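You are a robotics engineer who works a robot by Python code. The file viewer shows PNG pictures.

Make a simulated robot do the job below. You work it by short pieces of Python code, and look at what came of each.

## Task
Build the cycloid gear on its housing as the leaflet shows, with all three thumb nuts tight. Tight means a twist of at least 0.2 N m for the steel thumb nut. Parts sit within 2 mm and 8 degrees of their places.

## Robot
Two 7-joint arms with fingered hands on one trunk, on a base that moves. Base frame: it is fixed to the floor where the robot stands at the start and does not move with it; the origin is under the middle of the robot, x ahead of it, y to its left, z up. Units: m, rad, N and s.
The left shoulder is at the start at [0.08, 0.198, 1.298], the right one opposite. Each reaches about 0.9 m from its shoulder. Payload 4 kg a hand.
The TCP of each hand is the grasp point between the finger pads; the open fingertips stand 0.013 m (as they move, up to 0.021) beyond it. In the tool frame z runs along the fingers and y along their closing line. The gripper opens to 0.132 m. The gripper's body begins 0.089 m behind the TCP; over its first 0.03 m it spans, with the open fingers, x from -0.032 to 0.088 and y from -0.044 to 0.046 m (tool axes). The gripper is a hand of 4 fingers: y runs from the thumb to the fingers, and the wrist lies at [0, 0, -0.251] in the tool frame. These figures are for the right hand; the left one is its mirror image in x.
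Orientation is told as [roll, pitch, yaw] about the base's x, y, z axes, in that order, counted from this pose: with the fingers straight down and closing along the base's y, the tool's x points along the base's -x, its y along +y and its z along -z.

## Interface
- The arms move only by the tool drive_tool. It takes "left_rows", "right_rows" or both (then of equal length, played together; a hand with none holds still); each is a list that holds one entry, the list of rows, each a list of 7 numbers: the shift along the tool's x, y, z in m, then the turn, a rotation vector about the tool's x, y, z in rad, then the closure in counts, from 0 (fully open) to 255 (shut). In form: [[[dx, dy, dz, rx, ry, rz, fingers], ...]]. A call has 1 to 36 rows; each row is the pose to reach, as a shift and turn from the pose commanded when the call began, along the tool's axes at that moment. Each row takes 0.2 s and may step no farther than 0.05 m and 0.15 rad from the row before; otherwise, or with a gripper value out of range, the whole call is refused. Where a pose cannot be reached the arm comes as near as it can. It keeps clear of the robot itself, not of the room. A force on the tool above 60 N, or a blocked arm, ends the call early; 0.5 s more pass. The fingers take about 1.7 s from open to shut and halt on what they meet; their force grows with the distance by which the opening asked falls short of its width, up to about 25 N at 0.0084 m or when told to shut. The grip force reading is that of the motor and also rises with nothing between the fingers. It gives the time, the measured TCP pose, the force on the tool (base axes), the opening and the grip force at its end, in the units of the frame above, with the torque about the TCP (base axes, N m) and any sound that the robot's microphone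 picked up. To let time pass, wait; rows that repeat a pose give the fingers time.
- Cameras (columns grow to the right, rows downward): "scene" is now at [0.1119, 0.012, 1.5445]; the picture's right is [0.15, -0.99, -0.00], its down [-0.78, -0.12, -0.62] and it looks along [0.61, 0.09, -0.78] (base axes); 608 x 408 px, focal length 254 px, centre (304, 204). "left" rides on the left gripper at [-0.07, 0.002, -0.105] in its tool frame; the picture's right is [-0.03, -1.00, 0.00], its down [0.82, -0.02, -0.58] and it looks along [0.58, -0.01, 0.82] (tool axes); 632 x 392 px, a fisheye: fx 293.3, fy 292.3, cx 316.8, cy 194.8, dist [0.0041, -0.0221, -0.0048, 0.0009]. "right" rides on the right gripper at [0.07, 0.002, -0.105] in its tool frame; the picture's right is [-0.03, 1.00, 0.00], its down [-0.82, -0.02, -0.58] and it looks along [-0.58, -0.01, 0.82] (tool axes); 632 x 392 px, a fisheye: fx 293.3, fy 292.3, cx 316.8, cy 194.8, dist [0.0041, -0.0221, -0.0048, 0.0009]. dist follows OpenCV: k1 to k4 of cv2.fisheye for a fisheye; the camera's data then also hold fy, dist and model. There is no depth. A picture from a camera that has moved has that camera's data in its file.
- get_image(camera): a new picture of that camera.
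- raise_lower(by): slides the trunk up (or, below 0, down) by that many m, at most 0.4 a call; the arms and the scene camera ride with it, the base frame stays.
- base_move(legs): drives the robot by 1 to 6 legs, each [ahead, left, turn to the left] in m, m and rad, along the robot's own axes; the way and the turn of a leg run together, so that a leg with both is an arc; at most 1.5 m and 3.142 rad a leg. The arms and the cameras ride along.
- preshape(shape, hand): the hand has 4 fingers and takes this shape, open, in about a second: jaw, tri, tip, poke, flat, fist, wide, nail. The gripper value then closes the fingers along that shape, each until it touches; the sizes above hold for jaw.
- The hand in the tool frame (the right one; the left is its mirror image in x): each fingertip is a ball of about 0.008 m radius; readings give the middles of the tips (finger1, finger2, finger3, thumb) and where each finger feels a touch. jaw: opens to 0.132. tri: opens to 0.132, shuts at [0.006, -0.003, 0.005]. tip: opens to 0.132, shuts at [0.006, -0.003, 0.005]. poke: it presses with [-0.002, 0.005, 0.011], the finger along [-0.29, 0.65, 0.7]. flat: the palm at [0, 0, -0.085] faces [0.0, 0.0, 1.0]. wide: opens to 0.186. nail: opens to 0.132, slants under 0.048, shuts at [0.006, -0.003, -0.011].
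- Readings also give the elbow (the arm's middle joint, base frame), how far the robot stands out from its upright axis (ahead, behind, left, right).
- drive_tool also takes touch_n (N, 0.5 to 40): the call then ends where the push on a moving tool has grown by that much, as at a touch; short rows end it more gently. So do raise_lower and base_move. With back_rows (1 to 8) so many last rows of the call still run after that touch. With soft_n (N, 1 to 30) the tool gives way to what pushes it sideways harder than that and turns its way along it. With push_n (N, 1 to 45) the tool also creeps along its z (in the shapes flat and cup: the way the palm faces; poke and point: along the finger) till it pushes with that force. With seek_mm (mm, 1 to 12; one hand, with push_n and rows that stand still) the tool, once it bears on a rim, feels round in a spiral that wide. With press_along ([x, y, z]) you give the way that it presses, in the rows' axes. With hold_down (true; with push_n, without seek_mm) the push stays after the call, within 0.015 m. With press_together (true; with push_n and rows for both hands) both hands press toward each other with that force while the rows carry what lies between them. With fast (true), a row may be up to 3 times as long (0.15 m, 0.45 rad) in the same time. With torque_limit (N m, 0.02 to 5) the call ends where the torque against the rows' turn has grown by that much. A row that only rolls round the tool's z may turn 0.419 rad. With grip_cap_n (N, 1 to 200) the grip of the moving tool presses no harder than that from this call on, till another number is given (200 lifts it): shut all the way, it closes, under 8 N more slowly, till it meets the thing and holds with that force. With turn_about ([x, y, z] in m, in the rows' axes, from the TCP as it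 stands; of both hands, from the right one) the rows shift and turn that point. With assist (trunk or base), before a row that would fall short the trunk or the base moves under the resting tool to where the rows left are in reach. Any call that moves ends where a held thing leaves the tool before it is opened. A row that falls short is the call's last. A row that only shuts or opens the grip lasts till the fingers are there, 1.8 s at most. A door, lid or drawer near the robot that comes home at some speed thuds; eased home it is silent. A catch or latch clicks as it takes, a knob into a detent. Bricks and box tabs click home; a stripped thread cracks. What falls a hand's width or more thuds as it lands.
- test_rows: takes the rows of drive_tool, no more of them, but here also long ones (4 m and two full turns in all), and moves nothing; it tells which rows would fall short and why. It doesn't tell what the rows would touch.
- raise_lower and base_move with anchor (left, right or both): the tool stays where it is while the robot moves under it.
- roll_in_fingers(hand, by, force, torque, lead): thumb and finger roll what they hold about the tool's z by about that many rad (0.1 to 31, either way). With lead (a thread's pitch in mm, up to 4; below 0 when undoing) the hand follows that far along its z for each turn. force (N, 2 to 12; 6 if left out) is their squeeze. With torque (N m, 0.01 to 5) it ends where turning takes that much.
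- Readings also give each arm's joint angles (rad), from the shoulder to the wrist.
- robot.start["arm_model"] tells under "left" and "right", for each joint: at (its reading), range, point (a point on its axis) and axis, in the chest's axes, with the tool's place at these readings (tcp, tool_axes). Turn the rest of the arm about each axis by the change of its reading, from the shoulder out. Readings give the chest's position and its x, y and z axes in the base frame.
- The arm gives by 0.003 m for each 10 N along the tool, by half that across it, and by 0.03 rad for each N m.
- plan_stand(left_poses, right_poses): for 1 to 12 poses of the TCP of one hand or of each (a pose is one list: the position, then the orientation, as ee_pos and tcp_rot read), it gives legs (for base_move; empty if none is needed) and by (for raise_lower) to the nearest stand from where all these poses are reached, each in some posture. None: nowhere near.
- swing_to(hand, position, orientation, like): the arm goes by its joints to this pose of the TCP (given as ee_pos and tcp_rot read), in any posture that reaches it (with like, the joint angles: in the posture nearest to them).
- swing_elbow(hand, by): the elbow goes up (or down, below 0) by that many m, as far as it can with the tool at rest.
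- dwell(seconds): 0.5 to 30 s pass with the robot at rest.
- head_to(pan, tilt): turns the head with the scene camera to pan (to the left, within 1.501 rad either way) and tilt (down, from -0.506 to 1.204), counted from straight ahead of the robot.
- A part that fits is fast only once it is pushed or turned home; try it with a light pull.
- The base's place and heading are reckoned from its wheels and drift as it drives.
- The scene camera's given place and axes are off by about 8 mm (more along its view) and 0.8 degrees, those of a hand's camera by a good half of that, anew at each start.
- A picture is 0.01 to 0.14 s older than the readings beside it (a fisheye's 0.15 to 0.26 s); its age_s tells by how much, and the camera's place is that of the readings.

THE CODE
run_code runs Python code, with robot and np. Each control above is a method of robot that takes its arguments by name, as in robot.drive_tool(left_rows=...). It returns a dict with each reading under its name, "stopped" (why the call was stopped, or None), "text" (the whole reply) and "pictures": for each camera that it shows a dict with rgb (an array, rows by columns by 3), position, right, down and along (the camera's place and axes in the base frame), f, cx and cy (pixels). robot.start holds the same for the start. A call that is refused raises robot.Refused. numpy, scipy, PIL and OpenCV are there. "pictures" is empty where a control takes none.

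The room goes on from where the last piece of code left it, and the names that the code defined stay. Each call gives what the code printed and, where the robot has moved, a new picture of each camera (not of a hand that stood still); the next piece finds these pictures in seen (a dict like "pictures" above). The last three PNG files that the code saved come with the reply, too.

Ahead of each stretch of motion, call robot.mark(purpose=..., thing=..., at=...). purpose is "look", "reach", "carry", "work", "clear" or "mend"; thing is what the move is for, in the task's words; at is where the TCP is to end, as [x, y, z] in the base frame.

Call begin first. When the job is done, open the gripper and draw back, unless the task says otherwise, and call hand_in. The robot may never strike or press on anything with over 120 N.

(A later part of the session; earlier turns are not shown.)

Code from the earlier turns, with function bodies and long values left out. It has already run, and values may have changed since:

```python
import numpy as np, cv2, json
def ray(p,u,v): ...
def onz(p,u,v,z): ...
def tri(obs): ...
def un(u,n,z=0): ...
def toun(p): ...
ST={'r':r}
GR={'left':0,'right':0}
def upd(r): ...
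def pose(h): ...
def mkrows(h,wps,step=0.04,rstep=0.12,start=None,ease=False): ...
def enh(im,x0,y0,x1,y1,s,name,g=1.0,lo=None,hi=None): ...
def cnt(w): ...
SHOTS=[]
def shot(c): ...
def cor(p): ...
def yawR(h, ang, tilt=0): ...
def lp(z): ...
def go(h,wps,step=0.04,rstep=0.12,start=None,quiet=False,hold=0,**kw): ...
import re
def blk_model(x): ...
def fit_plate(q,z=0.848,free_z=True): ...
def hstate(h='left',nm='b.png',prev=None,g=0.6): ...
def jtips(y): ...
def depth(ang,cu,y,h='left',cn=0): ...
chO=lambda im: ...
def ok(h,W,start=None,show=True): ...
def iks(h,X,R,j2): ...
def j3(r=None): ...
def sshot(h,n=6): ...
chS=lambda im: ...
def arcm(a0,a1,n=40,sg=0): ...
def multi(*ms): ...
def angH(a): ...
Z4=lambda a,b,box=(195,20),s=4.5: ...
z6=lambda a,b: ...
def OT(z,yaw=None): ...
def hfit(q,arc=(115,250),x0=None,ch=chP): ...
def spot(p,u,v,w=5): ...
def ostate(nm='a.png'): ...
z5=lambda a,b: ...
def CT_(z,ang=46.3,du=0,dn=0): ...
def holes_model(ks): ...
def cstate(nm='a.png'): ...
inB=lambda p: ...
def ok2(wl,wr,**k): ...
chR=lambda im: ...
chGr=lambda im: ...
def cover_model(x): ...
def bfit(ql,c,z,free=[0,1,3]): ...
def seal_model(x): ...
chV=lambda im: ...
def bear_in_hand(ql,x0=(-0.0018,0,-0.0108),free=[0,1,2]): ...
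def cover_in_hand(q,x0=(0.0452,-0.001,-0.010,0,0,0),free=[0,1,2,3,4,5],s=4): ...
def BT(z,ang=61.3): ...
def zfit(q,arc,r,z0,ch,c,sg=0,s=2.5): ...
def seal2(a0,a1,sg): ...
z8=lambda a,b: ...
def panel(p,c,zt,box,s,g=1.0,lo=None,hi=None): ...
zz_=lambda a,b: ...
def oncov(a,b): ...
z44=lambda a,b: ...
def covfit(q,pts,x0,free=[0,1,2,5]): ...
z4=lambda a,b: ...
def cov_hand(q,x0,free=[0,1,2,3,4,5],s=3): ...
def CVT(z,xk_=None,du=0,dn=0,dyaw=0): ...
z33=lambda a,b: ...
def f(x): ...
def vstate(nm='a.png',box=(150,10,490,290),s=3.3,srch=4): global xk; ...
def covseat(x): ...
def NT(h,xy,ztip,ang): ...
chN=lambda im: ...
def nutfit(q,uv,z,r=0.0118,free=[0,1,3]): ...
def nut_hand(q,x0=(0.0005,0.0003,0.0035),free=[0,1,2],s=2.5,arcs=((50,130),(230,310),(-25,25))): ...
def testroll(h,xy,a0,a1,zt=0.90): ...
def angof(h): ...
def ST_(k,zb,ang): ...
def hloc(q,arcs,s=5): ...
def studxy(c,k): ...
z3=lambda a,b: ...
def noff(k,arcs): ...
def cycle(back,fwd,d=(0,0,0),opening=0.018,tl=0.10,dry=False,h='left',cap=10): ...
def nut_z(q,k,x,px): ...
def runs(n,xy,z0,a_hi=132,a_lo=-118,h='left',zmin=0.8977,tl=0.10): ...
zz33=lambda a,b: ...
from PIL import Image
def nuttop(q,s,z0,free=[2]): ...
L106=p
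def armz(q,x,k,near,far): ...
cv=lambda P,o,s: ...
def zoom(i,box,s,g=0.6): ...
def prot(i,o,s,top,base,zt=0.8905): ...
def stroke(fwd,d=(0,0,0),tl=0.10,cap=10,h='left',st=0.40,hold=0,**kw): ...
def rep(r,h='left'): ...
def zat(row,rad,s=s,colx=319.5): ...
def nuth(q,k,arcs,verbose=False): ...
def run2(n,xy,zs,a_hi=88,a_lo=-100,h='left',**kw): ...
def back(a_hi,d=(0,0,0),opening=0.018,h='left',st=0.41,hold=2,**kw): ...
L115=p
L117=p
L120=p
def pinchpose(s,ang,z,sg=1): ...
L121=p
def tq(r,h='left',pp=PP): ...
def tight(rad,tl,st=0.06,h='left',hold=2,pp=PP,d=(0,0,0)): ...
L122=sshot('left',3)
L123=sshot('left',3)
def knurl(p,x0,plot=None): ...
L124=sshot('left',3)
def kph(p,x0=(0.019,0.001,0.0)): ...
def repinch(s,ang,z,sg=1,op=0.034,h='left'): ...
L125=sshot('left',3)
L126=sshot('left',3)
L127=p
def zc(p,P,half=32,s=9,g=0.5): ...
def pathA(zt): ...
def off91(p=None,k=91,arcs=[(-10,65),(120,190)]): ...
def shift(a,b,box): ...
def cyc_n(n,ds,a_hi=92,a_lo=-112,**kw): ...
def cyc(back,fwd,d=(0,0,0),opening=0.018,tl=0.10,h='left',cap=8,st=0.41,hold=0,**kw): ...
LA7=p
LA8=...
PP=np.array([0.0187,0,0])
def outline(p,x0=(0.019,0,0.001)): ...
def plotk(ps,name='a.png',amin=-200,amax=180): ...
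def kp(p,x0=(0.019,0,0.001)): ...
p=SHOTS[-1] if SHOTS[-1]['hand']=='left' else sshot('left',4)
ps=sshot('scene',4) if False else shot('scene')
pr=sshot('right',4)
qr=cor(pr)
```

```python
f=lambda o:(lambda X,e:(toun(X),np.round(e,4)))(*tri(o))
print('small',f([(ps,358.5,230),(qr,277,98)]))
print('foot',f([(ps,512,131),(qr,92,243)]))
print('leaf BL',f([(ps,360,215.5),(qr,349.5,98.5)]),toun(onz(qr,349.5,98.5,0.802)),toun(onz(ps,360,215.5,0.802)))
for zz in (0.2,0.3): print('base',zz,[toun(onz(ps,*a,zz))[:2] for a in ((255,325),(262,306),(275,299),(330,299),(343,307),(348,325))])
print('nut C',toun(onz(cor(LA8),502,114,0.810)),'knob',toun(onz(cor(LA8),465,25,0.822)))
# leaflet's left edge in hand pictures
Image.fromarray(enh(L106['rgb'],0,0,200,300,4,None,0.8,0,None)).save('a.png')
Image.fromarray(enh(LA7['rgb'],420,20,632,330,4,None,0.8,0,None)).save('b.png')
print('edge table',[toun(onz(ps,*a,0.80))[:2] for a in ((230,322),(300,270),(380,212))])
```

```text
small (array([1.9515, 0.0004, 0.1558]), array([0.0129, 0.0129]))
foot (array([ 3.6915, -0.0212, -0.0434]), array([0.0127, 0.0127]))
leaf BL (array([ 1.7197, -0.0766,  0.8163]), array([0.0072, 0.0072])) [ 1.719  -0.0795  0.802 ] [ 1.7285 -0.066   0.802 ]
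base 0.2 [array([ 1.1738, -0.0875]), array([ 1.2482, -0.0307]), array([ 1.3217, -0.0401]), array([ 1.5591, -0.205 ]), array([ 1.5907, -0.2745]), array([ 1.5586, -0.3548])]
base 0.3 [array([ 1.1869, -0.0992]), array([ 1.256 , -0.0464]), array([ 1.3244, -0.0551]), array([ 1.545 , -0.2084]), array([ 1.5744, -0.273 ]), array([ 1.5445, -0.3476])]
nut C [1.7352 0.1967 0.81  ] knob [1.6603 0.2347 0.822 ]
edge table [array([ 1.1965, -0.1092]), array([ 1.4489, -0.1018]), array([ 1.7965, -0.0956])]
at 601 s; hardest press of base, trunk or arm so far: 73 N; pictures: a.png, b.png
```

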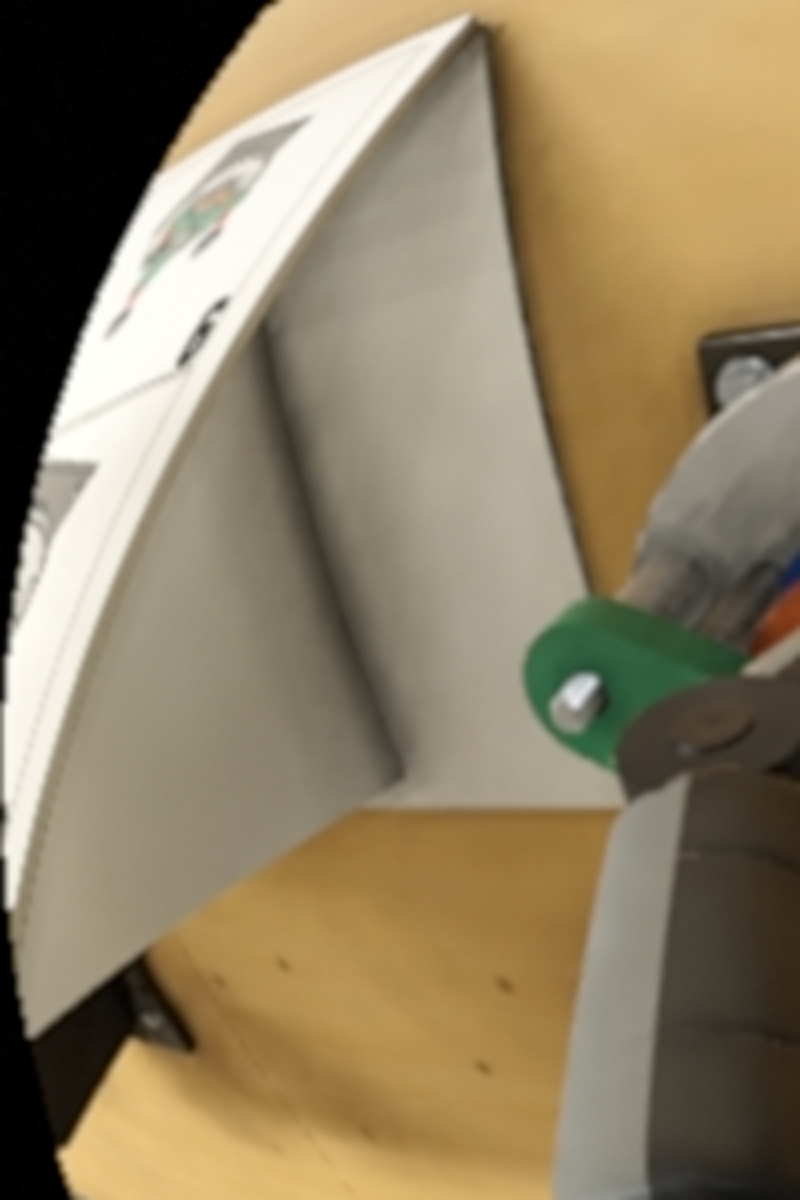

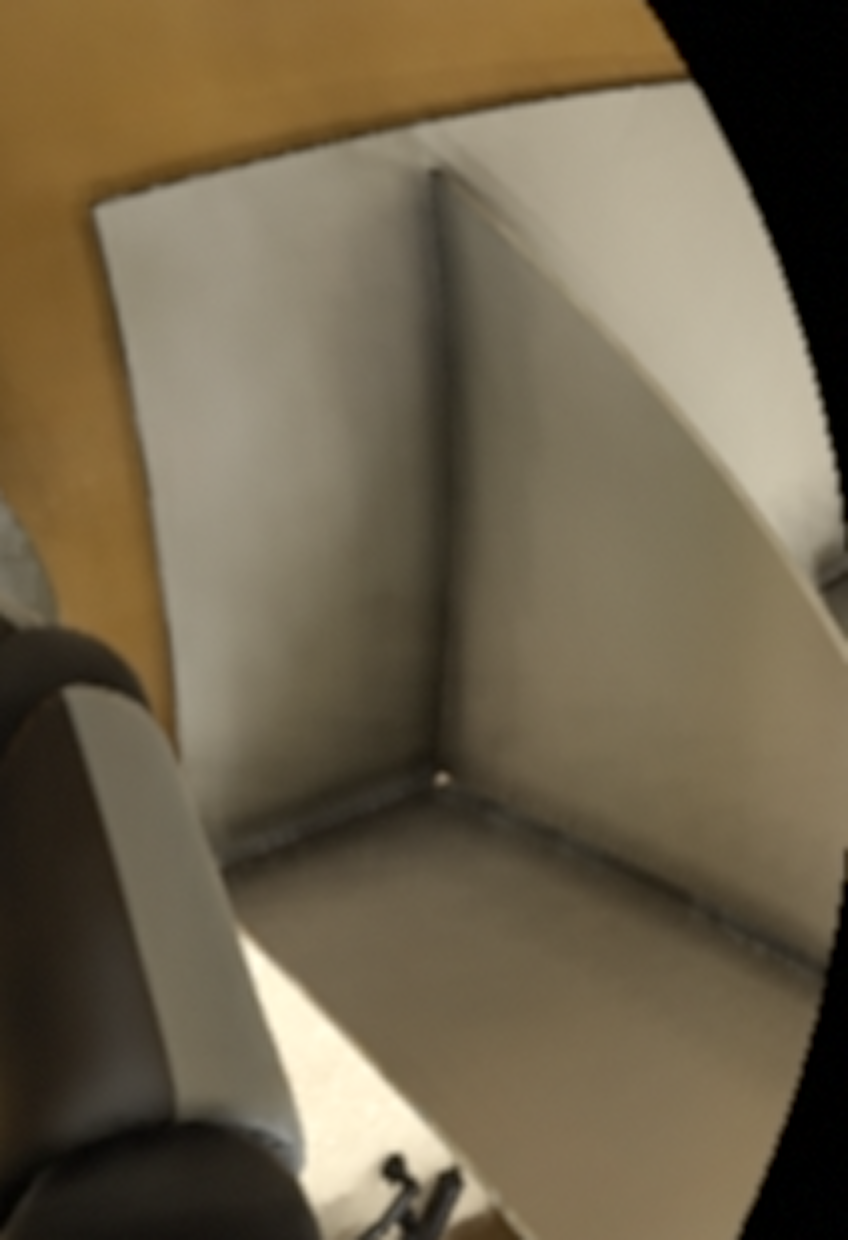

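```python
def plane(q,pts):
    D=np.array([ray(q,*p)[1] for p in pts]);n=np.linalg.svd(D)[2][-1];return n,n@np.array(q['position']),np.abs(D@n).max()
PL=[plane(cor(L106),cv([(345,190),(262,310),(130,560),(50,780),(10,930)],(0,0),4)),plane(cor(LA7),cv([(240,925),(330,1020),(450,1150),(525,1235)],(420,20),4)),plane(qr,[(349.5,98.5),(367,126),(415,220)]),plane(ps,[(360,215.5),(343,137.5)])]
print([round(a[2],4) for a in PL])
for zz in (0.80,0.9,1.0,1.05):
    for sel in ([0,1,2],[0,1,2,3]):
        A=np.array([PL[i][0][:2] for i in sel]);b=np.array([PL[i][1]-PL[i][0][2]*zz for i in sel]);xy,res,*_=np.linalg.lstsq(A,b,rcond=None)
        print(zz,sel,toun([xy[0],xy[1],zz]),(A@xy-b).round(4))
for zz in (1.0,1.05,1.1): print('top corner if z',zz,toun(onz(ps,343,137.5,zz)),toun(onz(ps,444,77.5,zz)))
for nm,p,x0 in (('121',L121,0.0184),('122',L122,0.0218),('123',L123,0.0198),('124',L124,0.0205),('125',L125,0.018),('126',L126,0.0135)):
    print(nm,end=' ');kp(p,(x0,0.001,0.0))
print('127',end=' ');kp(L127,(0.002,0,0.004))
print('120',end=' ');kp(L120,(0.0,0,0.003))
print('117',end=' ');kp(L117,(0.0,0,0.005))
print('115',end=' ');kp(L115,(0.001,0,0.004))
```

```text
[np.float64(0.0018), np.float64(0.0009), np.float64(0.0028), np.float64(0.0)]
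0.8 [0, 1, 2] [ 1.7183 -0.0798  0.8   ] [0.     0.0001 0.0001]
0.8 [0, 1, 2, 3] [ 1.719  -0.0808  0.8   ] [ 0.0011  0.0002 -0.0007 -0.0017]
0.9 [0, 1, 2] [ 1.7161 -0.0247  0.9   ] [0.0001 0.0001 0.0001]
0.9 [0, 1, 2, 3] [ 1.7169 -0.0257  0.9   ] [ 0.0012  0.0003 -0.0007 -0.0018]
1.0 [0, 1, 2] [1.7139 0.0305 1.    ] [0.0001 0.0002 0.0002]
1.0 [0, 1, 2, 3] [1.7148 0.0294 1.    ] [ 0.0013  0.0004 -0.0007 -0.0019]
1.05 [0, 1, 2] [1.7128 0.058  1.05  ] [0.0001 0.0002 0.0002]
1.05 [0, 1, 2, 3] [1.7137 0.0569 1.05  ] [ 0.0014  0.0004 -0.0007 -0.002 ]
top corner if z 1.0 [1.7691 0.123  1.    ] [2.2459 0.1335 1.    ]
top corner if z 1.05 [1.7358 0.0925 1.05  ] [2.1739 0.1021 1.05  ]
top corner if z 1.1 [1.7025 0.0619 1.1   ] [2.1018 0.0707 1.1   ]
121 ang 66.2 nut x [0.0184 0.0005] phase 6.8 [(6.4, 0.08), (7.2, 0.11)]
122 ang 40.8 nut x [0.0218 0.0011] phase 11.4 [(11.3, 0.11), (11.4, 0.1)]
123 ang 14.8 nut x [0.0198 0.0012] phase 7.6 [(7.6, 0.07), (7.6, 0.12)]
124 ang 6.9 nut x [0.0216 0.0011] phase 3.7 [(3.8, 0.06), (3.5, 0.12)]
125 ang 51.6 nut x [ 0.0174 -0.0009] phase 3.8 [(3.6, 0.09), (4.0, 0.09)]
126 ang 13.6 nut x [ 0.0127 -0.0004] phase 1.7 [(2.0, 0.07), (1.4, 0.11)]
127 ang -38.7 nut x [ 0.0016 -0.0005] phase 4.3 [(6.1, 0.05), (2.5, 0.08)]
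120 ang 23.8 nut x [ 0.0004 -0.0004] phase 6.3 [(6.9, 0.09), (5.7, 0.08)]
117 ang 24.4 nut x [0.0002 0.0006] phase 2.2 [(1.7, 0.1), (2.7, 0.1)]
115 ang 88.4 nut x [ 0.0014 -0.0004] phase 11.1 [(10.5, 0.06), (11.7, 0.1)]
at 601 s; hardest press of base, trunk or arm so far: 73 N; pictures: none, as the robot has not moved
```

```python
SA=np.array([1.6105,0.1076]);PP=np.array([0.0187,0,0]);g=cnt(0.036)
cmd=pinchpose(np.array([1.6108,0.1072]),-110.2,0.897)
robot.mark(purpose='work',thing='second thumb nut (tighten)',at=[float(a) for a in pinchpose(SA,-100,0.8975)[0]])
GR['left']=g
W=[pinchpose(SA,-110+(-74+110)*i/5,0.8975)+(g,) for i in range(1,6)]
rows=[[0,0,0,0,0,0,g]]+mkrows('left',W,0.02,0.149,start=cmd);rows+=[rows[-1]]*2
r=upd(robot.drive_tool(left_rows=[rows]));rep(r)
p=sshot('left',4);kp(p);x,zz=nuth(cor(p),91,[(60,160)])
```

```text
t 604.3 None | un [1.604  0.1265 0.898 ] ang -74.2 F [-1.   0.4  0.3] T [0.0, -0.01, 0.02] w 0.0344 0.1 j [-0.361, 0.332, 0.471, 0.939, 2.396, 2.15, -1.072]
ang -74.2 nut x [ 0.019  -0.0007] phase 3.0 [(5.8, 0.01), (0.2, 0.06)]
housing [1.6095 0.0516] px [317.  214.4] nut top 0.8972 miss mm 0.5 tcp [1.6036 0.1263 0.8976] stud [1.6082 0.1076]
at 604 s; hardest press of base, trunk or arm so far: 73 N; pictures: scene, left
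```

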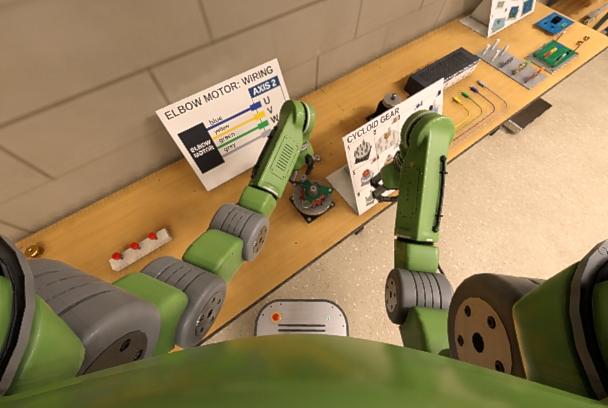

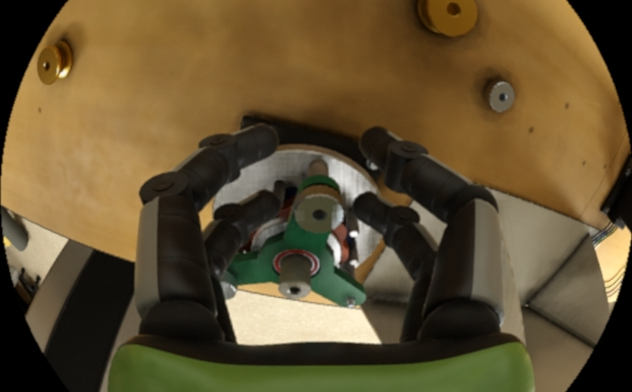

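```python
def slowpull(nmax=3,lim=0.30,step=0.16):
    r=ST['r']
    for i in range(nmax):
        T0=r['left_ft_torque'][2]
        r=tight(step,max(0.05,lim-T0),st=0.055,hold=0,pp=PP)
        p=sshot('left',4);xa=outline(p)[1];kp(p)
        if r['stopped'] or abs(xa[0]-0.0192)>0.0035 or np.linalg.norm(r['left_force'])>10: break
    return r
r=upd(robot.drive_tool(left_rows=[[[0,0,0,0,0,0,255.]]*2],grip_cap_n=200));GR['left']=255.;rep(r);tq(r,pp=PP);kp(sshot('left',4))
r=slowpull()
```

```text
t 606.4 None | un [1.6042 0.1264 0.8964] ang -74.2 F [ 0.   0.1 -2.7] T [0.08, -0.02, 0.05] w 0.0055 25.2 j [-0.363, 0.332, 0.471, 0.939, 2.396, 2.149, -1.07]
  > left_touch: [-, [0.0182, 0.012, 0.0045], [0.0184, -0.0137, 0.0047], -]
  torque about the nut 0.044 F tool [ 0.2 -0.3  0.6] tips [[-0.0177, 0.0057, 0.0041], [0.018, 0.0159, 0.0047], [0.0187, -0.0186, 0.0053], [-0.0184, -0.0037, 0.0043]]
ang -74.2 nut x [ 0.0203 -0.0006] phase 1.9 [(4.2, 0.11), (14.6, 0.05)]
t 607.4 None | un [1.6074 0.1288 0.8984] ang -83.2 F [-1.4  4.1 -1.5] T [0.05, 0.04, 0.07] w 0.0054 25.0 j [-0.365, 0.342, 0.476, 0.911, 2.402, 2.133, -1.216]
  > left_touch: [-, [0.0193, 0.0107, 0.0053], [0.019, -0.0129, 0.0046], -]
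  torque about the nut 0.087 F tool [-4.2  0.9  1.5] tips [[-0.0177, 0.0057, 0.0041], [0.018, 0.0159, 0.0047], [0.0187, -0.0186, 0.0053], [-0.0184, -0.0037, 0.0043]]
ang -83.2 nut x [ 0.0216 -0.0013] phase 13.5 [(12.2, 0.04), (14.8, 0.05)]
t 608.3 None | un [1.6104 0.1295 0.8981] ang -92.2 F [-0.9  5.9 -1.7] T [0.07, 0.0, 0.18] w 0.0054 24.8 j [-0.367, 0.351, 0.485, 0.887, 2.409, 2.122, -1.365]
  > left_touch: [-, [0.0188, 0.0116, 0.005], [0.0191, -0.0129, 0.0045], -]
  torque about the nut 0.202 F tool [-5.9  1.2  1.7] tips [[-0.0177, 0.0057, 0.0041], [0.018, 0.0159, 0.0047], [0.0187, -0.0186, 0.0053], [-0.0184, -0.0037, 0.0043]]
ang -92.2 nut x [ 0.0218 -0.0012] phase 11.6 [(11.2, 0.05), (12.0, 0.09)]
t 609.4 None | un [1.614  0.1315 0.8982] ang -101.7 F [ 1.9 10.3 -4.3] T [0.12, -0.05, 0.08] w 0.005 24.8 j [-0.368, 0.358, 0.494, 0.864, 2.419, 2.105, -1.52]
  > left_touch: [-, [0.0199, 0.0113, 0.0037], [0.0203, -0.0124, 0.0051], -]
  torque about the nut 0.084 F tool [-10.5   0.3   4.4] tips [[-0.0177, 0.0057, 0.0041], [0.0176, 0.0144, 0.0038], [0.0187, -0.0186, 0.0053], [-0.0184, -0.0037, 0.0043]]
ang -101.8 nut x [ 0.0238 -0.0012] phase 7.5 [(7.7, 0.04), (7.3, 0.11)]
at 609 s; hardest press of base, trunk or arm so far: 73 N; pictures: scene, left
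```

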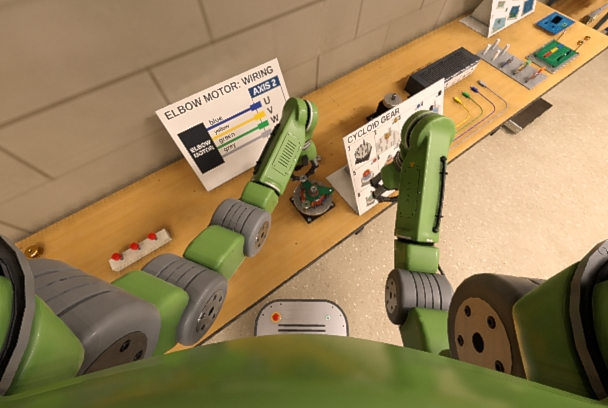

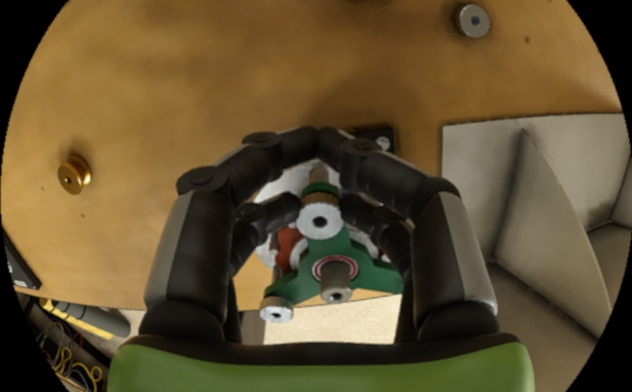

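```python
for i in range(6):
    a=robot.get_image(camera='left');print(a.get('time'),a.get('left_ft_torque'),a.get('left_force'))
print(a.keys())
```

```text
None None None
None None None
None None None
None None None
None None None
None None None
dict_keys(['stopped', 'text', 'taken', 'pictures'])
at 609 s; hardest press of base, trunk or arm so far: 73 N; pictures: none, as the robot has not moved
```

```python
Ts=[]
for i in range(2):
    r=upd(robot.dwell(seconds=0.5));Ts.append(r['left_ft_torque'][2]);print(r['left_ft_torque'],r['left_force']);tq(r,pp=np.array([0.022,0,0]))
T0=float(np.mean(Ts));print(T0)
r=tight(0.13,0.24-T0,st=0.045,hold=0,pp=np.array([0.0205,0,0]));kp(sshot('left',4),(0.024,0,0.001))
```

```text
[0.12, -0.06, 0.11] [6.0, 8.3, -4.1]
  torque about the nut 0.102 F tool [-10.3  -0.3   3.7] tips [[-0.0177, 0.0057, 0.0041], [0.0176, 0.0144, 0.0038], [0.0187, -0.0186, 0.0053], [-0.0184, -0.0037, 0.0043]]
[0.12, -0.04, 0.08] [5.6, 7.5, -4.3]
  torque about the nut 0.073 F tool [-10.5  -0.3   3.4] tips [[-0.0177, 0.0057, 0.0041], [0.0176, 0.0144, 0.0038], [0.0187, -0.0186, 0.0053], [-0.0184, -0.0037, 0.0043]]
0.095
t 611.3 None | un [1.6175 0.1311 0.8986] ang -108.8 F [ 3.9 13.6 -4.3] T [0.13, -0.11, 0.15] w 0.005 25.2 j [-0.374, 0.365, 0.501, 0.845, 2.419, 2.093, -1.632]
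  > left_touch: [-, [0.0198, 0.0096, 0.0035], [0.0211, -0.0139, 0.0048], -]
  torque about the nut 0.164 F tool [-14.1   0.7   4.5] tips [[-0.0177, 0.0057, 0.0041], [0.0176, 0.0144, 0.0038], [0.0185, -0.017, 0.0048], [-0.0184, -0.0037, 0.0043]]
ang -108.9 nut x [ 0.0249 -0.0013] phase 8.4 [(7.5, 0.04), (9.2, 0.08)]
at 611 s; hardest press of base, trunk or arm so far: 73 N; pictures: scene, left
```

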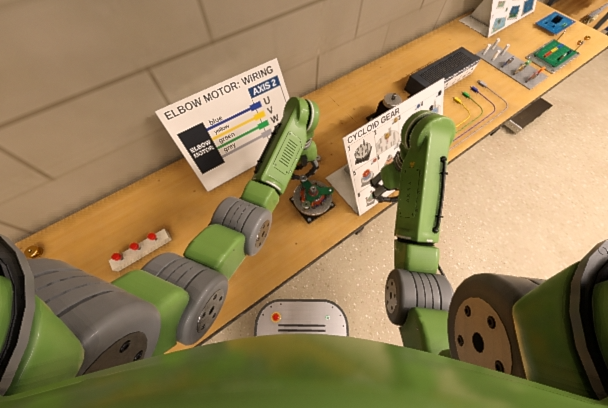

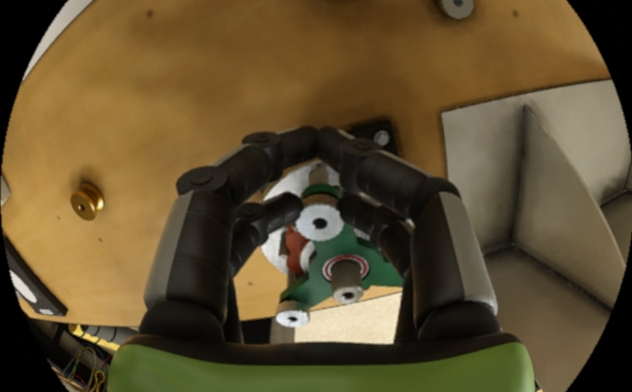

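```python
def shove(rad,dx,tl,st=0.045,pp=np.array([0.018,0,0]),ramp=2):
    n=int(np.ceil(rad/st));rows=[[float(dx*min(1,i/ramp)),0,0,0,0,float(rad*i/n),255.] for i in range(1,n+1)]
    r=upd(robot.drive_tool(left_rows=[rows],torque_limit=tl,turn_about=[float(a) for a in pp]));rep(r)
    p=sshot('left',4);c=np.mean([a for a in touches(r)],0) if touches(r) else None
    return r,p
def touches(r,h='left'):
    m=re.search(h+r'_touch: \[(.*)\]',r['text']);return [[float(a) for a in s.split(',')] for s in re.findall(r'\[([^\[\]]*)\]',m.group(1))] if m else []
r,p=shove(0.20,0.004,0.16)
for x0 in (0.021,0.025): kp(p,(x0,-0.001,0.001))
tq(r,pp=np.array([0.023,-0.001,0]))
```

```text
t 612.6 None | un [1.6218 0.1289 0.8983] ang -120.6 F [10.5 17.7 -5.3] T [0.1, -0.15, 0.15] w 0.0051 24.8 j [-0.384, 0.349, 0.529, 0.836, 2.423, 2.089, -1.824]
  > left_touch: [-, [0.0197, 0.0112, 0.0041], [0.0205, -0.0132, 0.0048], -]
ang -120.6 nut x [ 0.0236 -0.0011] phase 7.2 [(8.5, 0.04), (5.9, 0.09)]
ang -120.6 nut x [ 0.0236 -0.0011] phase 7.2 [(8.5, 0.04), (6.0, 0.09)]
  torque about the nut 0.129 F tool [-20.5  -0.    5.7] tips [[-0.0177, 0.0057, 0.0041], [0.0176, 0.0144, 0.0038], [0.0185, -0.017, 0.0048], [-0.0184, -0.0037, 0.0043]]
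at 613 s; hardest press of base, trunk or arm so far: 73 N; pictures: scene, left
```

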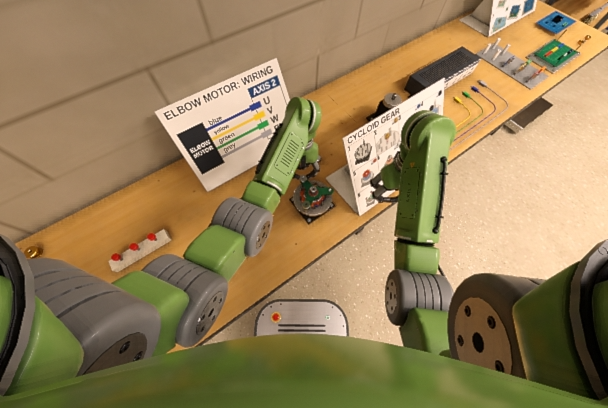

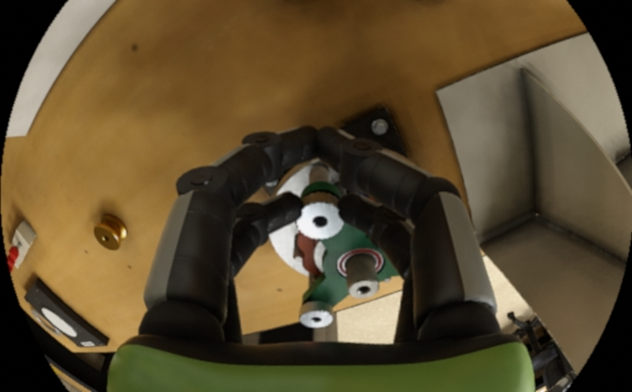

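```python
g=cnt(0.038);cmd=(un(1.618,0.1203,0.8975),yawR('left',-120.6))
PP=np.array([0.0255,0,0]);SB=np.array([1.5643,0.0226]);PB,RB=pinchpose(SB,48,0.8978)
robot.mark(purpose='reach',thing='first thumb nut (final pull)',at=[float(a) for a in PB])
GR['left']=g
W=[(un(1.619,0.123,0.915),yawR('left',-116),g,0.012),(un(1.612,0.113,0.931),yawR('left',-100),g),(un(1.585,0.065,0.934),yawR('left',-40),g),(un(1.556,0.018,0.930),yawR('left',18),g),(PB+un(0,0,0.015),yawR('left',42),g),(PB,RB,g,0.008)]
rows=[[0,0,0,0,0,0,g]]+mkrows('left',W,0.02,0.149,start=cmd);rows+=[rows[-1]]*2
tx=robot.test_rows(left_rows=[rows])['text'].split('\n')[0];print(len(rows),tx)
if 'every row' in tx:
    r=upd(robot.drive_tool(left_rows=[rows[:-4]]));rep(r)
    p=sshot('left',3);q=cor(p);t,R=q['T'];x,zz=nuth(q,211,[(175,280)]);print('nut in tool',R.T@(un(*studxy(x,211),0.896)-t))
```

```text
27 every row is in reach
t 619.3 None | un [1.5487 0.0047 0.9139] ang 41.7 F [0.3 0.6 0.7] T [0.0, 0.06, 0.01] w 0.0384 0.0 j [-0.534, 0.017, 0.405, 1.557, 2.08, 2.597, 0.81]
housing [1.6046 0.0523] px [331.2 203. ] nut top 0.9036 miss mm 0.9 tcp [1.5483 0.0046 0.9131] stud [1.5568 0.0232]
nut in tool [ 0.0187 -0.0082  0.0171]
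at 619 s; hardest press of base, trunk or arm so far: 73 N; pictures: scene, left
```

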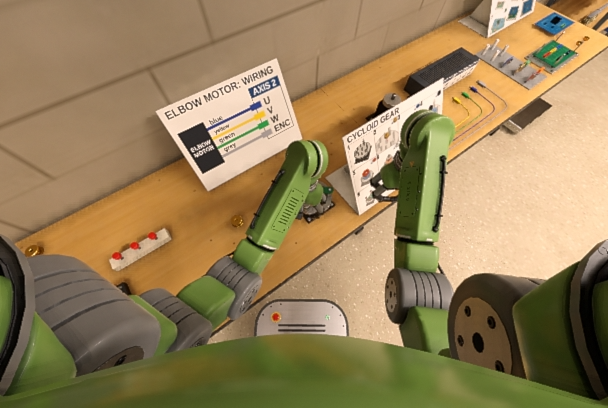

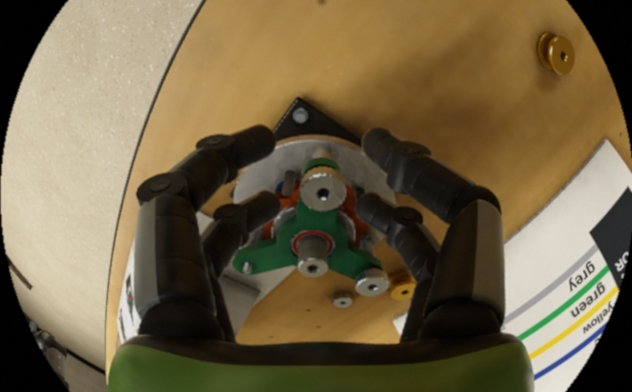

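```python
r=go('left',[(PB,RB,g,0.008)],hold=2,touch_n=4,quiet=True);rep(r)
p=sshot('left',4);q=cor(p);t,R=q['T'];x,zz=nuth(q,211,[(175,280)]);print('nut in tool',R.T@(un(*studxy(x,211),0.896)-t));kp(p,(0.0255,0,0.001))
```

```text
t 620.5 None | un [1.5455 0.0032 0.898 ] ang 48.3 F [-0.3  0.4 -0.2] T [0.02, 0.0, 0.0] w 0.0384 0.0 j [-0.536, 0.038, 0.333, 1.571, 2.138, 2.527, 0.981]
housing [1.6122 0.0516] px [315.4 225.8] nut top 0.8969 miss mm 0.1 tcp [1.5459 0.0028 0.8975] stud [1.5644 0.0226]
nut in tool [0.027  0.0006 0.0015]
ang 48.3 nut x [0.0276 0.0006] phase 1.7 [(1.4, 0.06), (2.1, 0.07)]
at 621 s; hardest press of base, trunk or arm so far: 73 N; pictures: scene, left
```

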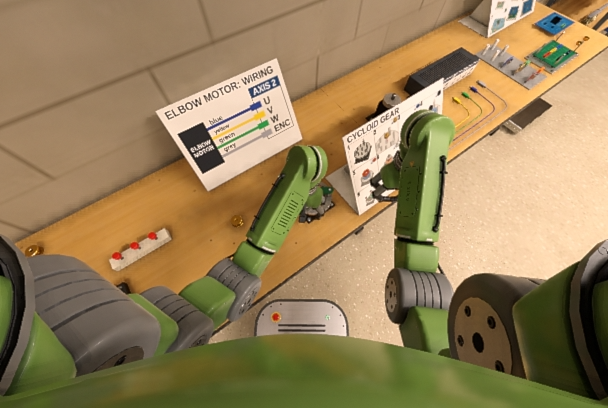

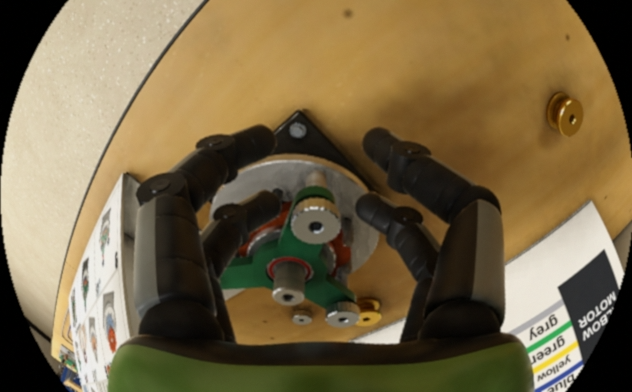

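```python
robot.mark(purpose='work',thing='first thumb nut (final pull)',at=[float(a) for a in pinchpose(SB,20,0.8978)[0]])
r=upd(robot.drive_tool(left_rows=[[[0.0035,0,0,0,0,0,GR['left']]]+[[0.0035,0,0,0,0,0,255.]]*2],grip_cap_n=200));GR['left']=255.;rep(r);T0=tq(r,pp=np.array([0.023,0,0]))
kp(sshot('left',4),(0.024,0,0.001))
r,p=shove(0.18,0.008,0.28-r['left_ft_torque'][2]*0.5,st=0.036,pp=np.array([0.0155,0,0]))
for x0 in (0.020,0.024): kp(p,(x0,0,0.001))
tq(r,pp=np.array([0.022,0,0]))
```

```text
t 626.0 None | un [1.5475 0.0055 0.8969] ang 48.2 F [-1.3 -2.3 -1.5] T [-0.03, 0.02, 0.0] w 0.0047 24.9 j [-0.531, 0.051, 0.328, 1.559, 2.143, 2.52, 0.981]
  > left_touch: [-, [0.0196, 0.0117, 0.0044], [0.0184, -0.0109, 0.0043], -]
  torque about the nut 0.009 F tool [-2.3  0.4  1. ] tips [[-0.0177, 0.0061, 0.0049], [0.0189, 0.0171, 0.0041], [0.0178, -0.0164, 0.0037], [-0.0187, -0.0027, 0.0037]]
ang 48.2 nut x [0.0246 0.0005] phase 1.3 [(1.2, 0.07), (1.5, 0.09)]
t 627.5 None | un [1.5459 0.0085 0.897 ] ang 38.2 F [-13.1  -9.    1. ] T [-0.03, 0.07, 0.21] w 0.0048 25.0 j [-0.517, 0.054, 0.344, 1.527, 2.159, 2.506, 0.806]
  > left_touch: [-, [0.0184, 0.0134, 0.0039], [0.02, -0.0127, 0.0032], -]
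ang 38.3 nut x [0.0229 0.0003] phase 14.2 [(13.4, 0.12), (0.1, 0.12)]
ang 38.3 nut x [0.0229 0.0003] phase 14.2 [(13.3, 0.12), (0.2, 0.12)]
  torque about the nut 0.187 F tool [-15.9  -1.   -0.9] tips [[-0.0177, 0.0061, 0.0049], [0.0189, 0.0171, 0.0041], [0.0177, -0.0167, 0.0043], [-0.0187, -0.0027, 0.0037]]
at 627 s; hardest press of base, trunk or arm so far: 73 N; pictures: scene, left
```

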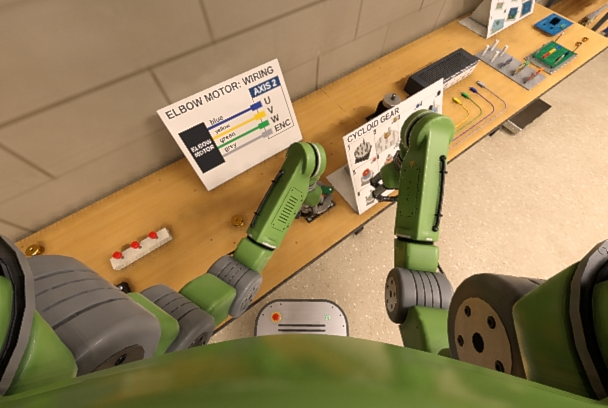

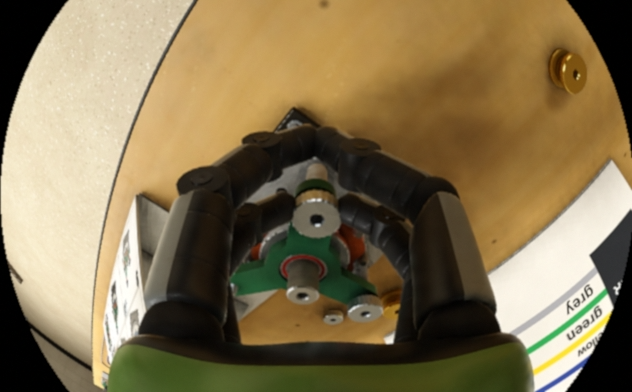

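```python
r,p=shove(0.09,0.0015,0.10,st=0.03,pp=np.array([0.0145,0,0]))
kp(p,(0.022,0,0.001))
tq(r,pp=np.array([0.0215,0,0]))
```

```text
t 628.4 None | un [1.5455 0.0116 0.896 ] ang 33.1 F [-14.1 -10.3   3.2] T [-0.01, 0.02, 0.21] w 0.0048 24.8 j [-0.513, 0.047, 0.354, 1.522, 2.164, 2.498, 0.719]
  > left_touch: [-, [0.0188, 0.0135, 0.0042], [0.0203, -0.0122, 0.0037], -]
ang 33.1 nut x [0.0226 0.0004] phase 9.1 [(8.7, 0.11), (9.5, 0.13)]
  torque about the nut 0.231 F tool [-17.5   1.   -3.1] tips [[-0.0177, 0.0061, 0.0049], [0.0189, 0.0171, 0.0041], [0.0177, -0.0162, 0.0046], [-0.0187, -0.0027, 0.0037]]
at 628 s; hardest press of base, trunk or arm so far: 73 N; pictures: scene, left
```

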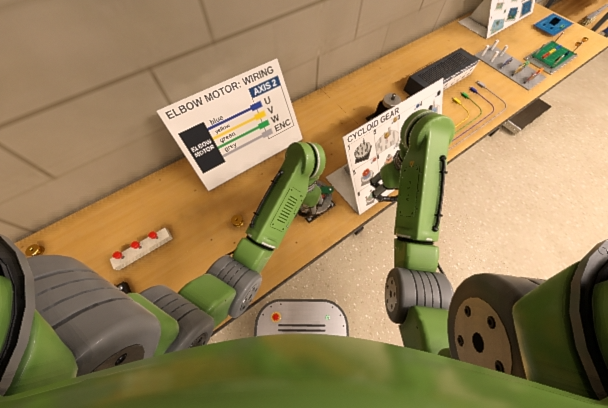

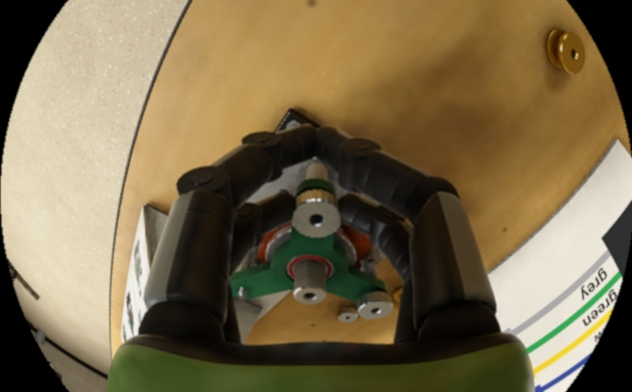

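```python
def shoves(n,dx=0.0,step=0.14,lim=0.34,ppx=0.0135):
    r=ST['r']
    for i in range(n):
        r,p=shove(step,dx,max(0.06,lim-r['left_ft_torque'][2]),st=0.035,pp=np.array([ppx,0,0]))
        kp(p,(0.022,0,0.001));xa=outline(p,(0.022,0,0.001))[1];T=tq(r,pp=np.array([xa[0]-0.001,0,0]))
        if r['stopped'] or xa[0]<0.019 or xa[0]>0.029: break
    return r
r=shoves(2,dx=0.0005)
```

```text
t 629.6 None | un [1.5468 0.0158 0.8961] ang 24.7 F [-8.6 -3.3  0.8] T [0.03, 0.03, 0.07] w 0.005 24.9 j [-0.508, 0.044, 0.374, 1.503, 2.168, 2.489, 0.572]
  > left_touch: [-, [0.0186, 0.0128, 0.0038], [0.0187, -0.0124, 0.0039], -]
ang 24.7 nut x [0.0192 0.0006] phase 6.0 [(5.6, 0.13), (6.4, 0.1)]
  torque about the nut 0.058 F tool [-9.2 -0.6 -0.8] tips [[-0.0177, 0.0061, 0.0049], [0.0178, 0.0187, 0.0034], [0.0174, -0.0167, 0.0042], [-0.0187, -0.0027, 0.0037]]
t 630.6 None | un [1.5498 0.0197 0.8968] ang 16.7 F [-0.9 -2.6 -0.6] T [-0.01, 0.02, -0.03] w 0.0049 24.9 j [-0.504, 0.044, 0.393, 1.482, 2.171, 2.482, 0.433]
  > left_touch: [-, [0.0182, 0.013, 0.0033], [0.0171, -0.0108, 0.0044], -]
ang 16.7 nut x [0.0154 0.0008] phase 5.0 [(5.3, 0.07), (4.6, 0.12)]
  torque about the nut 0.002 F tool [-1.6  2.2  0.6] tips [[-0.0177, 0.0061, 0.0049], [0.0177, 0.0173, 0.004], [0.0179, -0.0159, 0.0037], [-0.0187, -0.0027, 0.0037]]
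at 631 s; hardest press of base, trunk or arm so far: 73 N; pictures: scene, right, left
```

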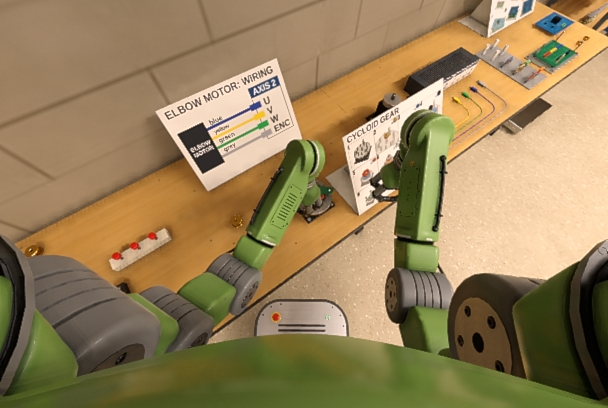

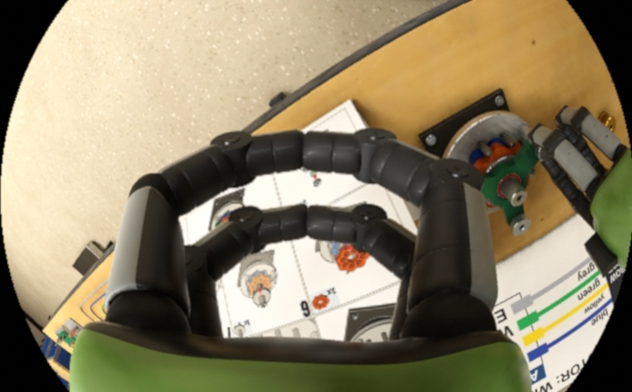

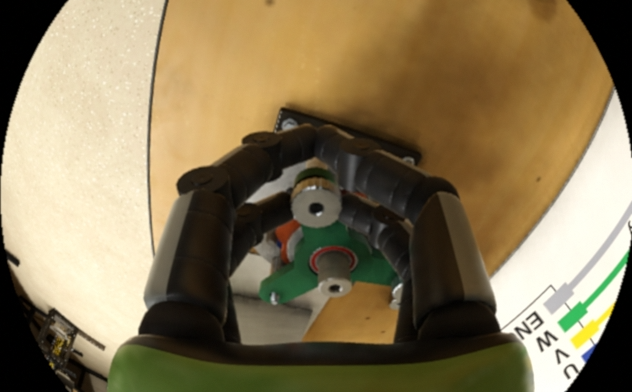

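```python
PP=np.array([0.0275,0,0]);g=cnt(0.034);GR['left']=g;a0=angof('left')
W=[]
for i in range(1,5):
    f=i/4;R_=yawR('left',a0+(52-a0)*f);W.append((un(*SB,0.8975)-R_@np.array([0.015+(0.0275-0.015)*min(1,f*1.5),0,0]),R_,g))
rows=[[0,0,0,0,0,0,g]]+mkrows('left',W,0.02,0.149);rows+=[rows[-1]]*2
r=upd(robot.drive_tool(left_rows=[rows],touch_n=8));rep(r)
p=sshot('left',4);kp(p,(0.028,0,0.001))
```

```text
t 633.6 None | un [ 1.5483 -0.0004  0.8985] ang 52.1 F [-0.2  0.1 -0.2] T [0.02, -0.02, 0.01] w 0.0332 0.0 j [-0.545, 0.042, 0.321, 1.583, 2.147, 2.519, 1.063]
ang 52.1 nut x [ 0.0273 -0.0021] phase 7.0 [(5.4, 0.06), (8.6, 0.09)]
at 634 s; hardest press of base, trunk or arm so far: 73 N; pictures: scene, left
```

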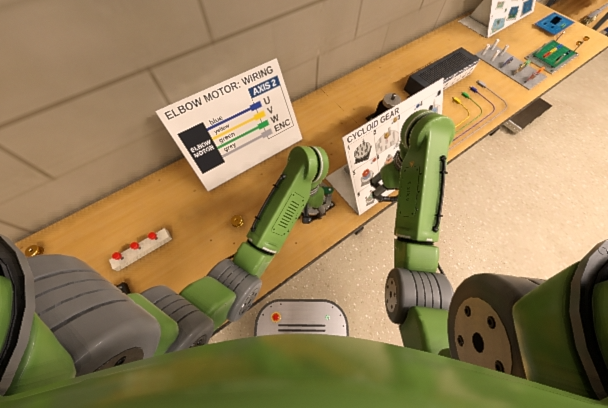

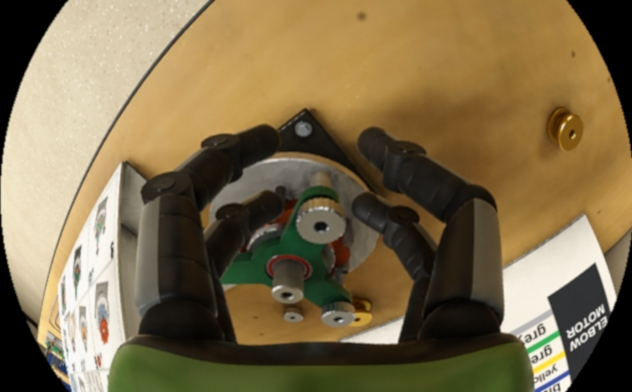

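```python
v=[-0.0005,-0.0017,0.001]
r=upd(robot.drive_tool(left_rows=[[v+[0,0,0,GR['left']],v+[0,0,0,255.]]+[[v[0]+0.004*i,v[1],v[2],0,0,0,255.] for i in (1,2,3)]],grip_cap_n=200));GR['left']=255.;rep(r);tq(r,pp=np.array([0.026,0,0]))
kp(sshot('left',4),(0.027,0,0.001))
```

```text
t 636.1 None | un [ 1.5429 -0.0045  0.8939] ang 52.1 F [-25.  -28.7  -0.2] T [-0.03, 0.07, 0.01] w 0.004 25.1 j [-0.532, 0.056, 0.305, 1.559, 2.166, 2.512, 1.061]
  > left_touch: [-, [0.0216, 0.0028, 0.0015], [0.0217, -0.0026, 0.0011], -]
  torque about the nut -0.045 F tool [-38.   -2.1   0.8] tips [[-0.0182, 0.0059, 0.0027], [0.0181, 0.0049, 0.0009], [0.0172, -0.0064, 0.0005], [-0.0186, -0.0042, 0.0033]]
ang 52.1 nut x [0.0279 0.0001] phase 8.2 [(9.0, 0.1), (7.4, 0.05)]
at 636 s; hardest press of base, trunk or arm so far: 73 N; pictures: scene, right, left
```

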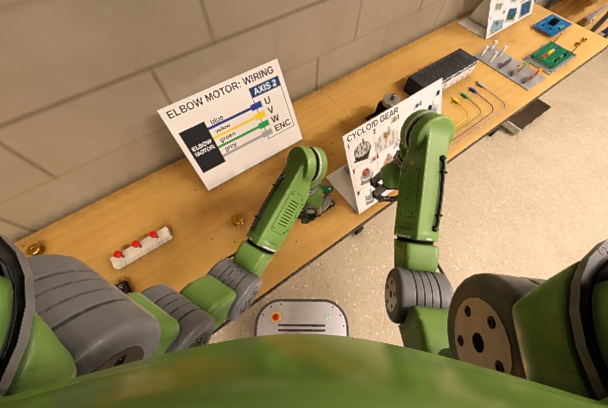

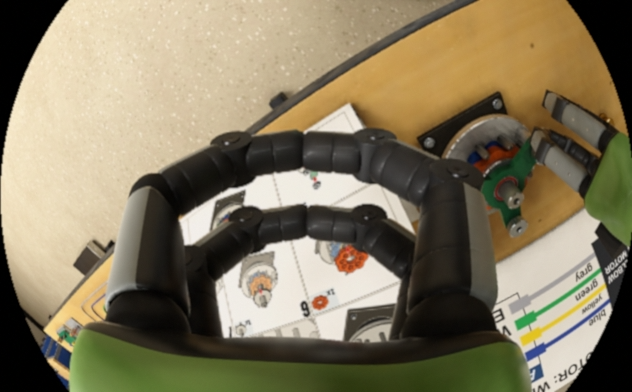

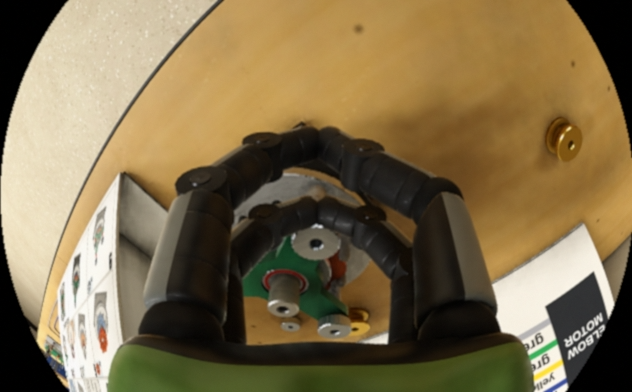

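```python
robot.mark(purpose='mend',thing='first thumb nut (pinch it anew)',at=[float(a) for a in pinchpose(SB,52,0.8975)[0]])
g=cnt(0.034)
rows=[[-0.006,0,0,0,0,0,255.],[-0.012,0,0,0,0,0,255.],[-0.012,0,0,0,0,0,g],[-0.0105,0,0,0,0,0,g],[-0.0105,0,0,0,0,0,g],[-0.0105,0,0,0,0,0,g]]
r=upd(robot.drive_tool(left_rows=[rows]));GR['left']=g;rep(r)
p=sshot('left',4);q=cor(p);t,R=q['T'];x,zz=nuth(q,211,[(175,280)]);print('nut in tool',R.T@(un(*studxy(x,211),0.8968)-t));kp(p,(0.027,0,0.001))
```

```text
t 638.3 None | un [1.5477 0.0011 0.898 ] ang 51.9 F [-1.5 -0.8 -0.5] T [-0.03, -0.03, -0.01] w 0.034 0.0 j [-0.538, 0.042, 0.319, 1.581, 2.152, 2.512, 1.061]
housing [1.612  0.0501] px [317.3 224.8] nut top 0.8977 miss mm 0.8 tcp [1.5476 0.0008 0.898 ] stud [1.5641 0.021 ]
nut in tool [0.0261 0.0006 0.0013]
ang 51.9 nut x [ 0.0268 -0.0003] phase 7.6 [(6.3, 0.12), (8.8, 0.11)]
at 638 s; hardest press of base, trunk or arm so far: 73 N; pictures: scene, right, left
```

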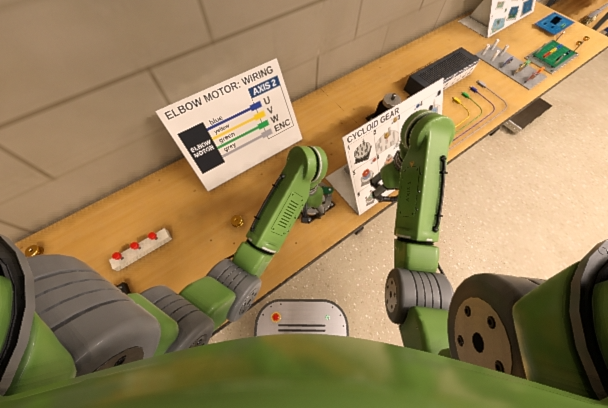

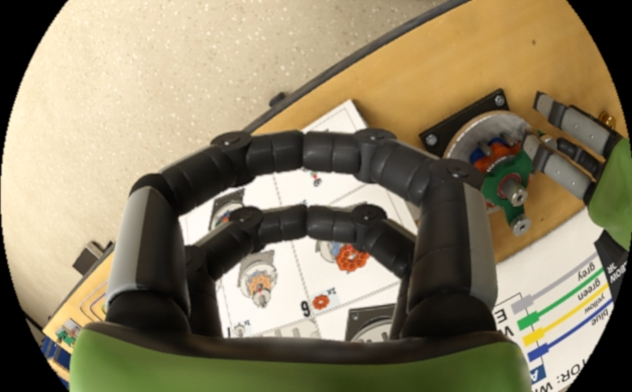

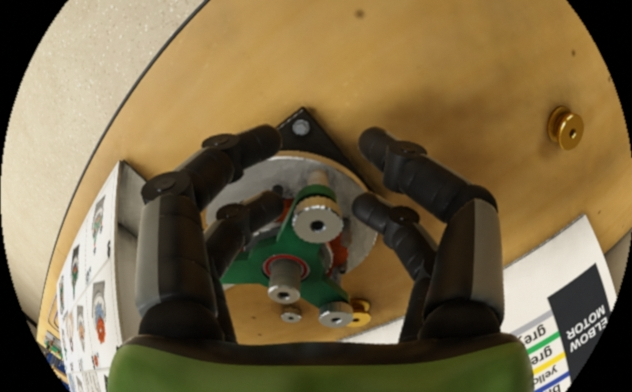

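```python
v=[0.0005,0,0.0005]
r=upd(robot.drive_tool(left_rows=[[v+[0,0,0,255.]]],grip_cap_n=8));GR['left']=255.;rep(r);tq(r,pp=np.array([0.026,0,0]))
p=sshot('left',4);kp(p,(0.0265,0,0.001));xa=outline(p,(0.0265,0,0.001))[1]
if xa[0]<0.0285 and len(touches(r))>=2:
    r=upd(robot.drive_tool(left_rows=[[[d,0,0,0,0,0,255.] for d in (0.004,0.008,0.0105,0.0105)]],grip_cap_n=200));rep(r);tq(r,pp=np.array([0.025,0,0]))
    kp(sshot('left',4),(0.0255,0,0.001))
```

```text
t 640.4 None | un [1.5476 0.0009 0.8975] ang 51.9 F [-0.4 -1.  -1.7] T [0.0, -0.01, -0.03] w 0.0055 8.3 j [-0.538, 0.042, 0.318, 1.58, 2.154, 2.512, 1.061]
  > left_touch: [-, [0.0203, 0.0111, 0.0051], [0.0199, -0.011, 0.0047], -]
  torque about the nut -0.023 F tool [-1.   0.2  1.7] tips [[-0.0175, 0.0065, 0.0044], [0.0178, 0.0166, 0.0053], [0.0182, -0.016, 0.005], [-0.0177, -0.0048, 0.0035]]
ang 51.9 nut x [ 0.0276 -0.    ] phase 7.4 [(6.3, 0.1), (8.5, 0.13)]
t 641.3 None | un [1.5486 0.003  0.8967] ang 51.9 F [-14.  -17.6   2.2] T [0.0, 0.03, -0.05] w 0.0053 24.7 j [-0.527, 0.066, 0.309, 1.553, 2.166, 2.506, 1.058]
  > left_touch: [-, [0.0205, 0.0107, 0.0053], [0.0198, -0.0113, 0.0034], -]
  torque about the nut -0.052 F tool [-22.5  -0.1  -2. ] tips [[-0.0172, 0.0049, 0.0034], [0.0178, 0.0166, 0.0053], [0.018, -0.0164, 0.0039], [-0.0183, -0.0036, 0.0048]]
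ang 51.9 nut x [ 0.0276 -0.0002] phase 8.0 [(7.3, 0.11), (8.8, 0.09)]
at 641 s; hardest press of base, trunk or arm so far: 73 N; pictures: scene, left
```

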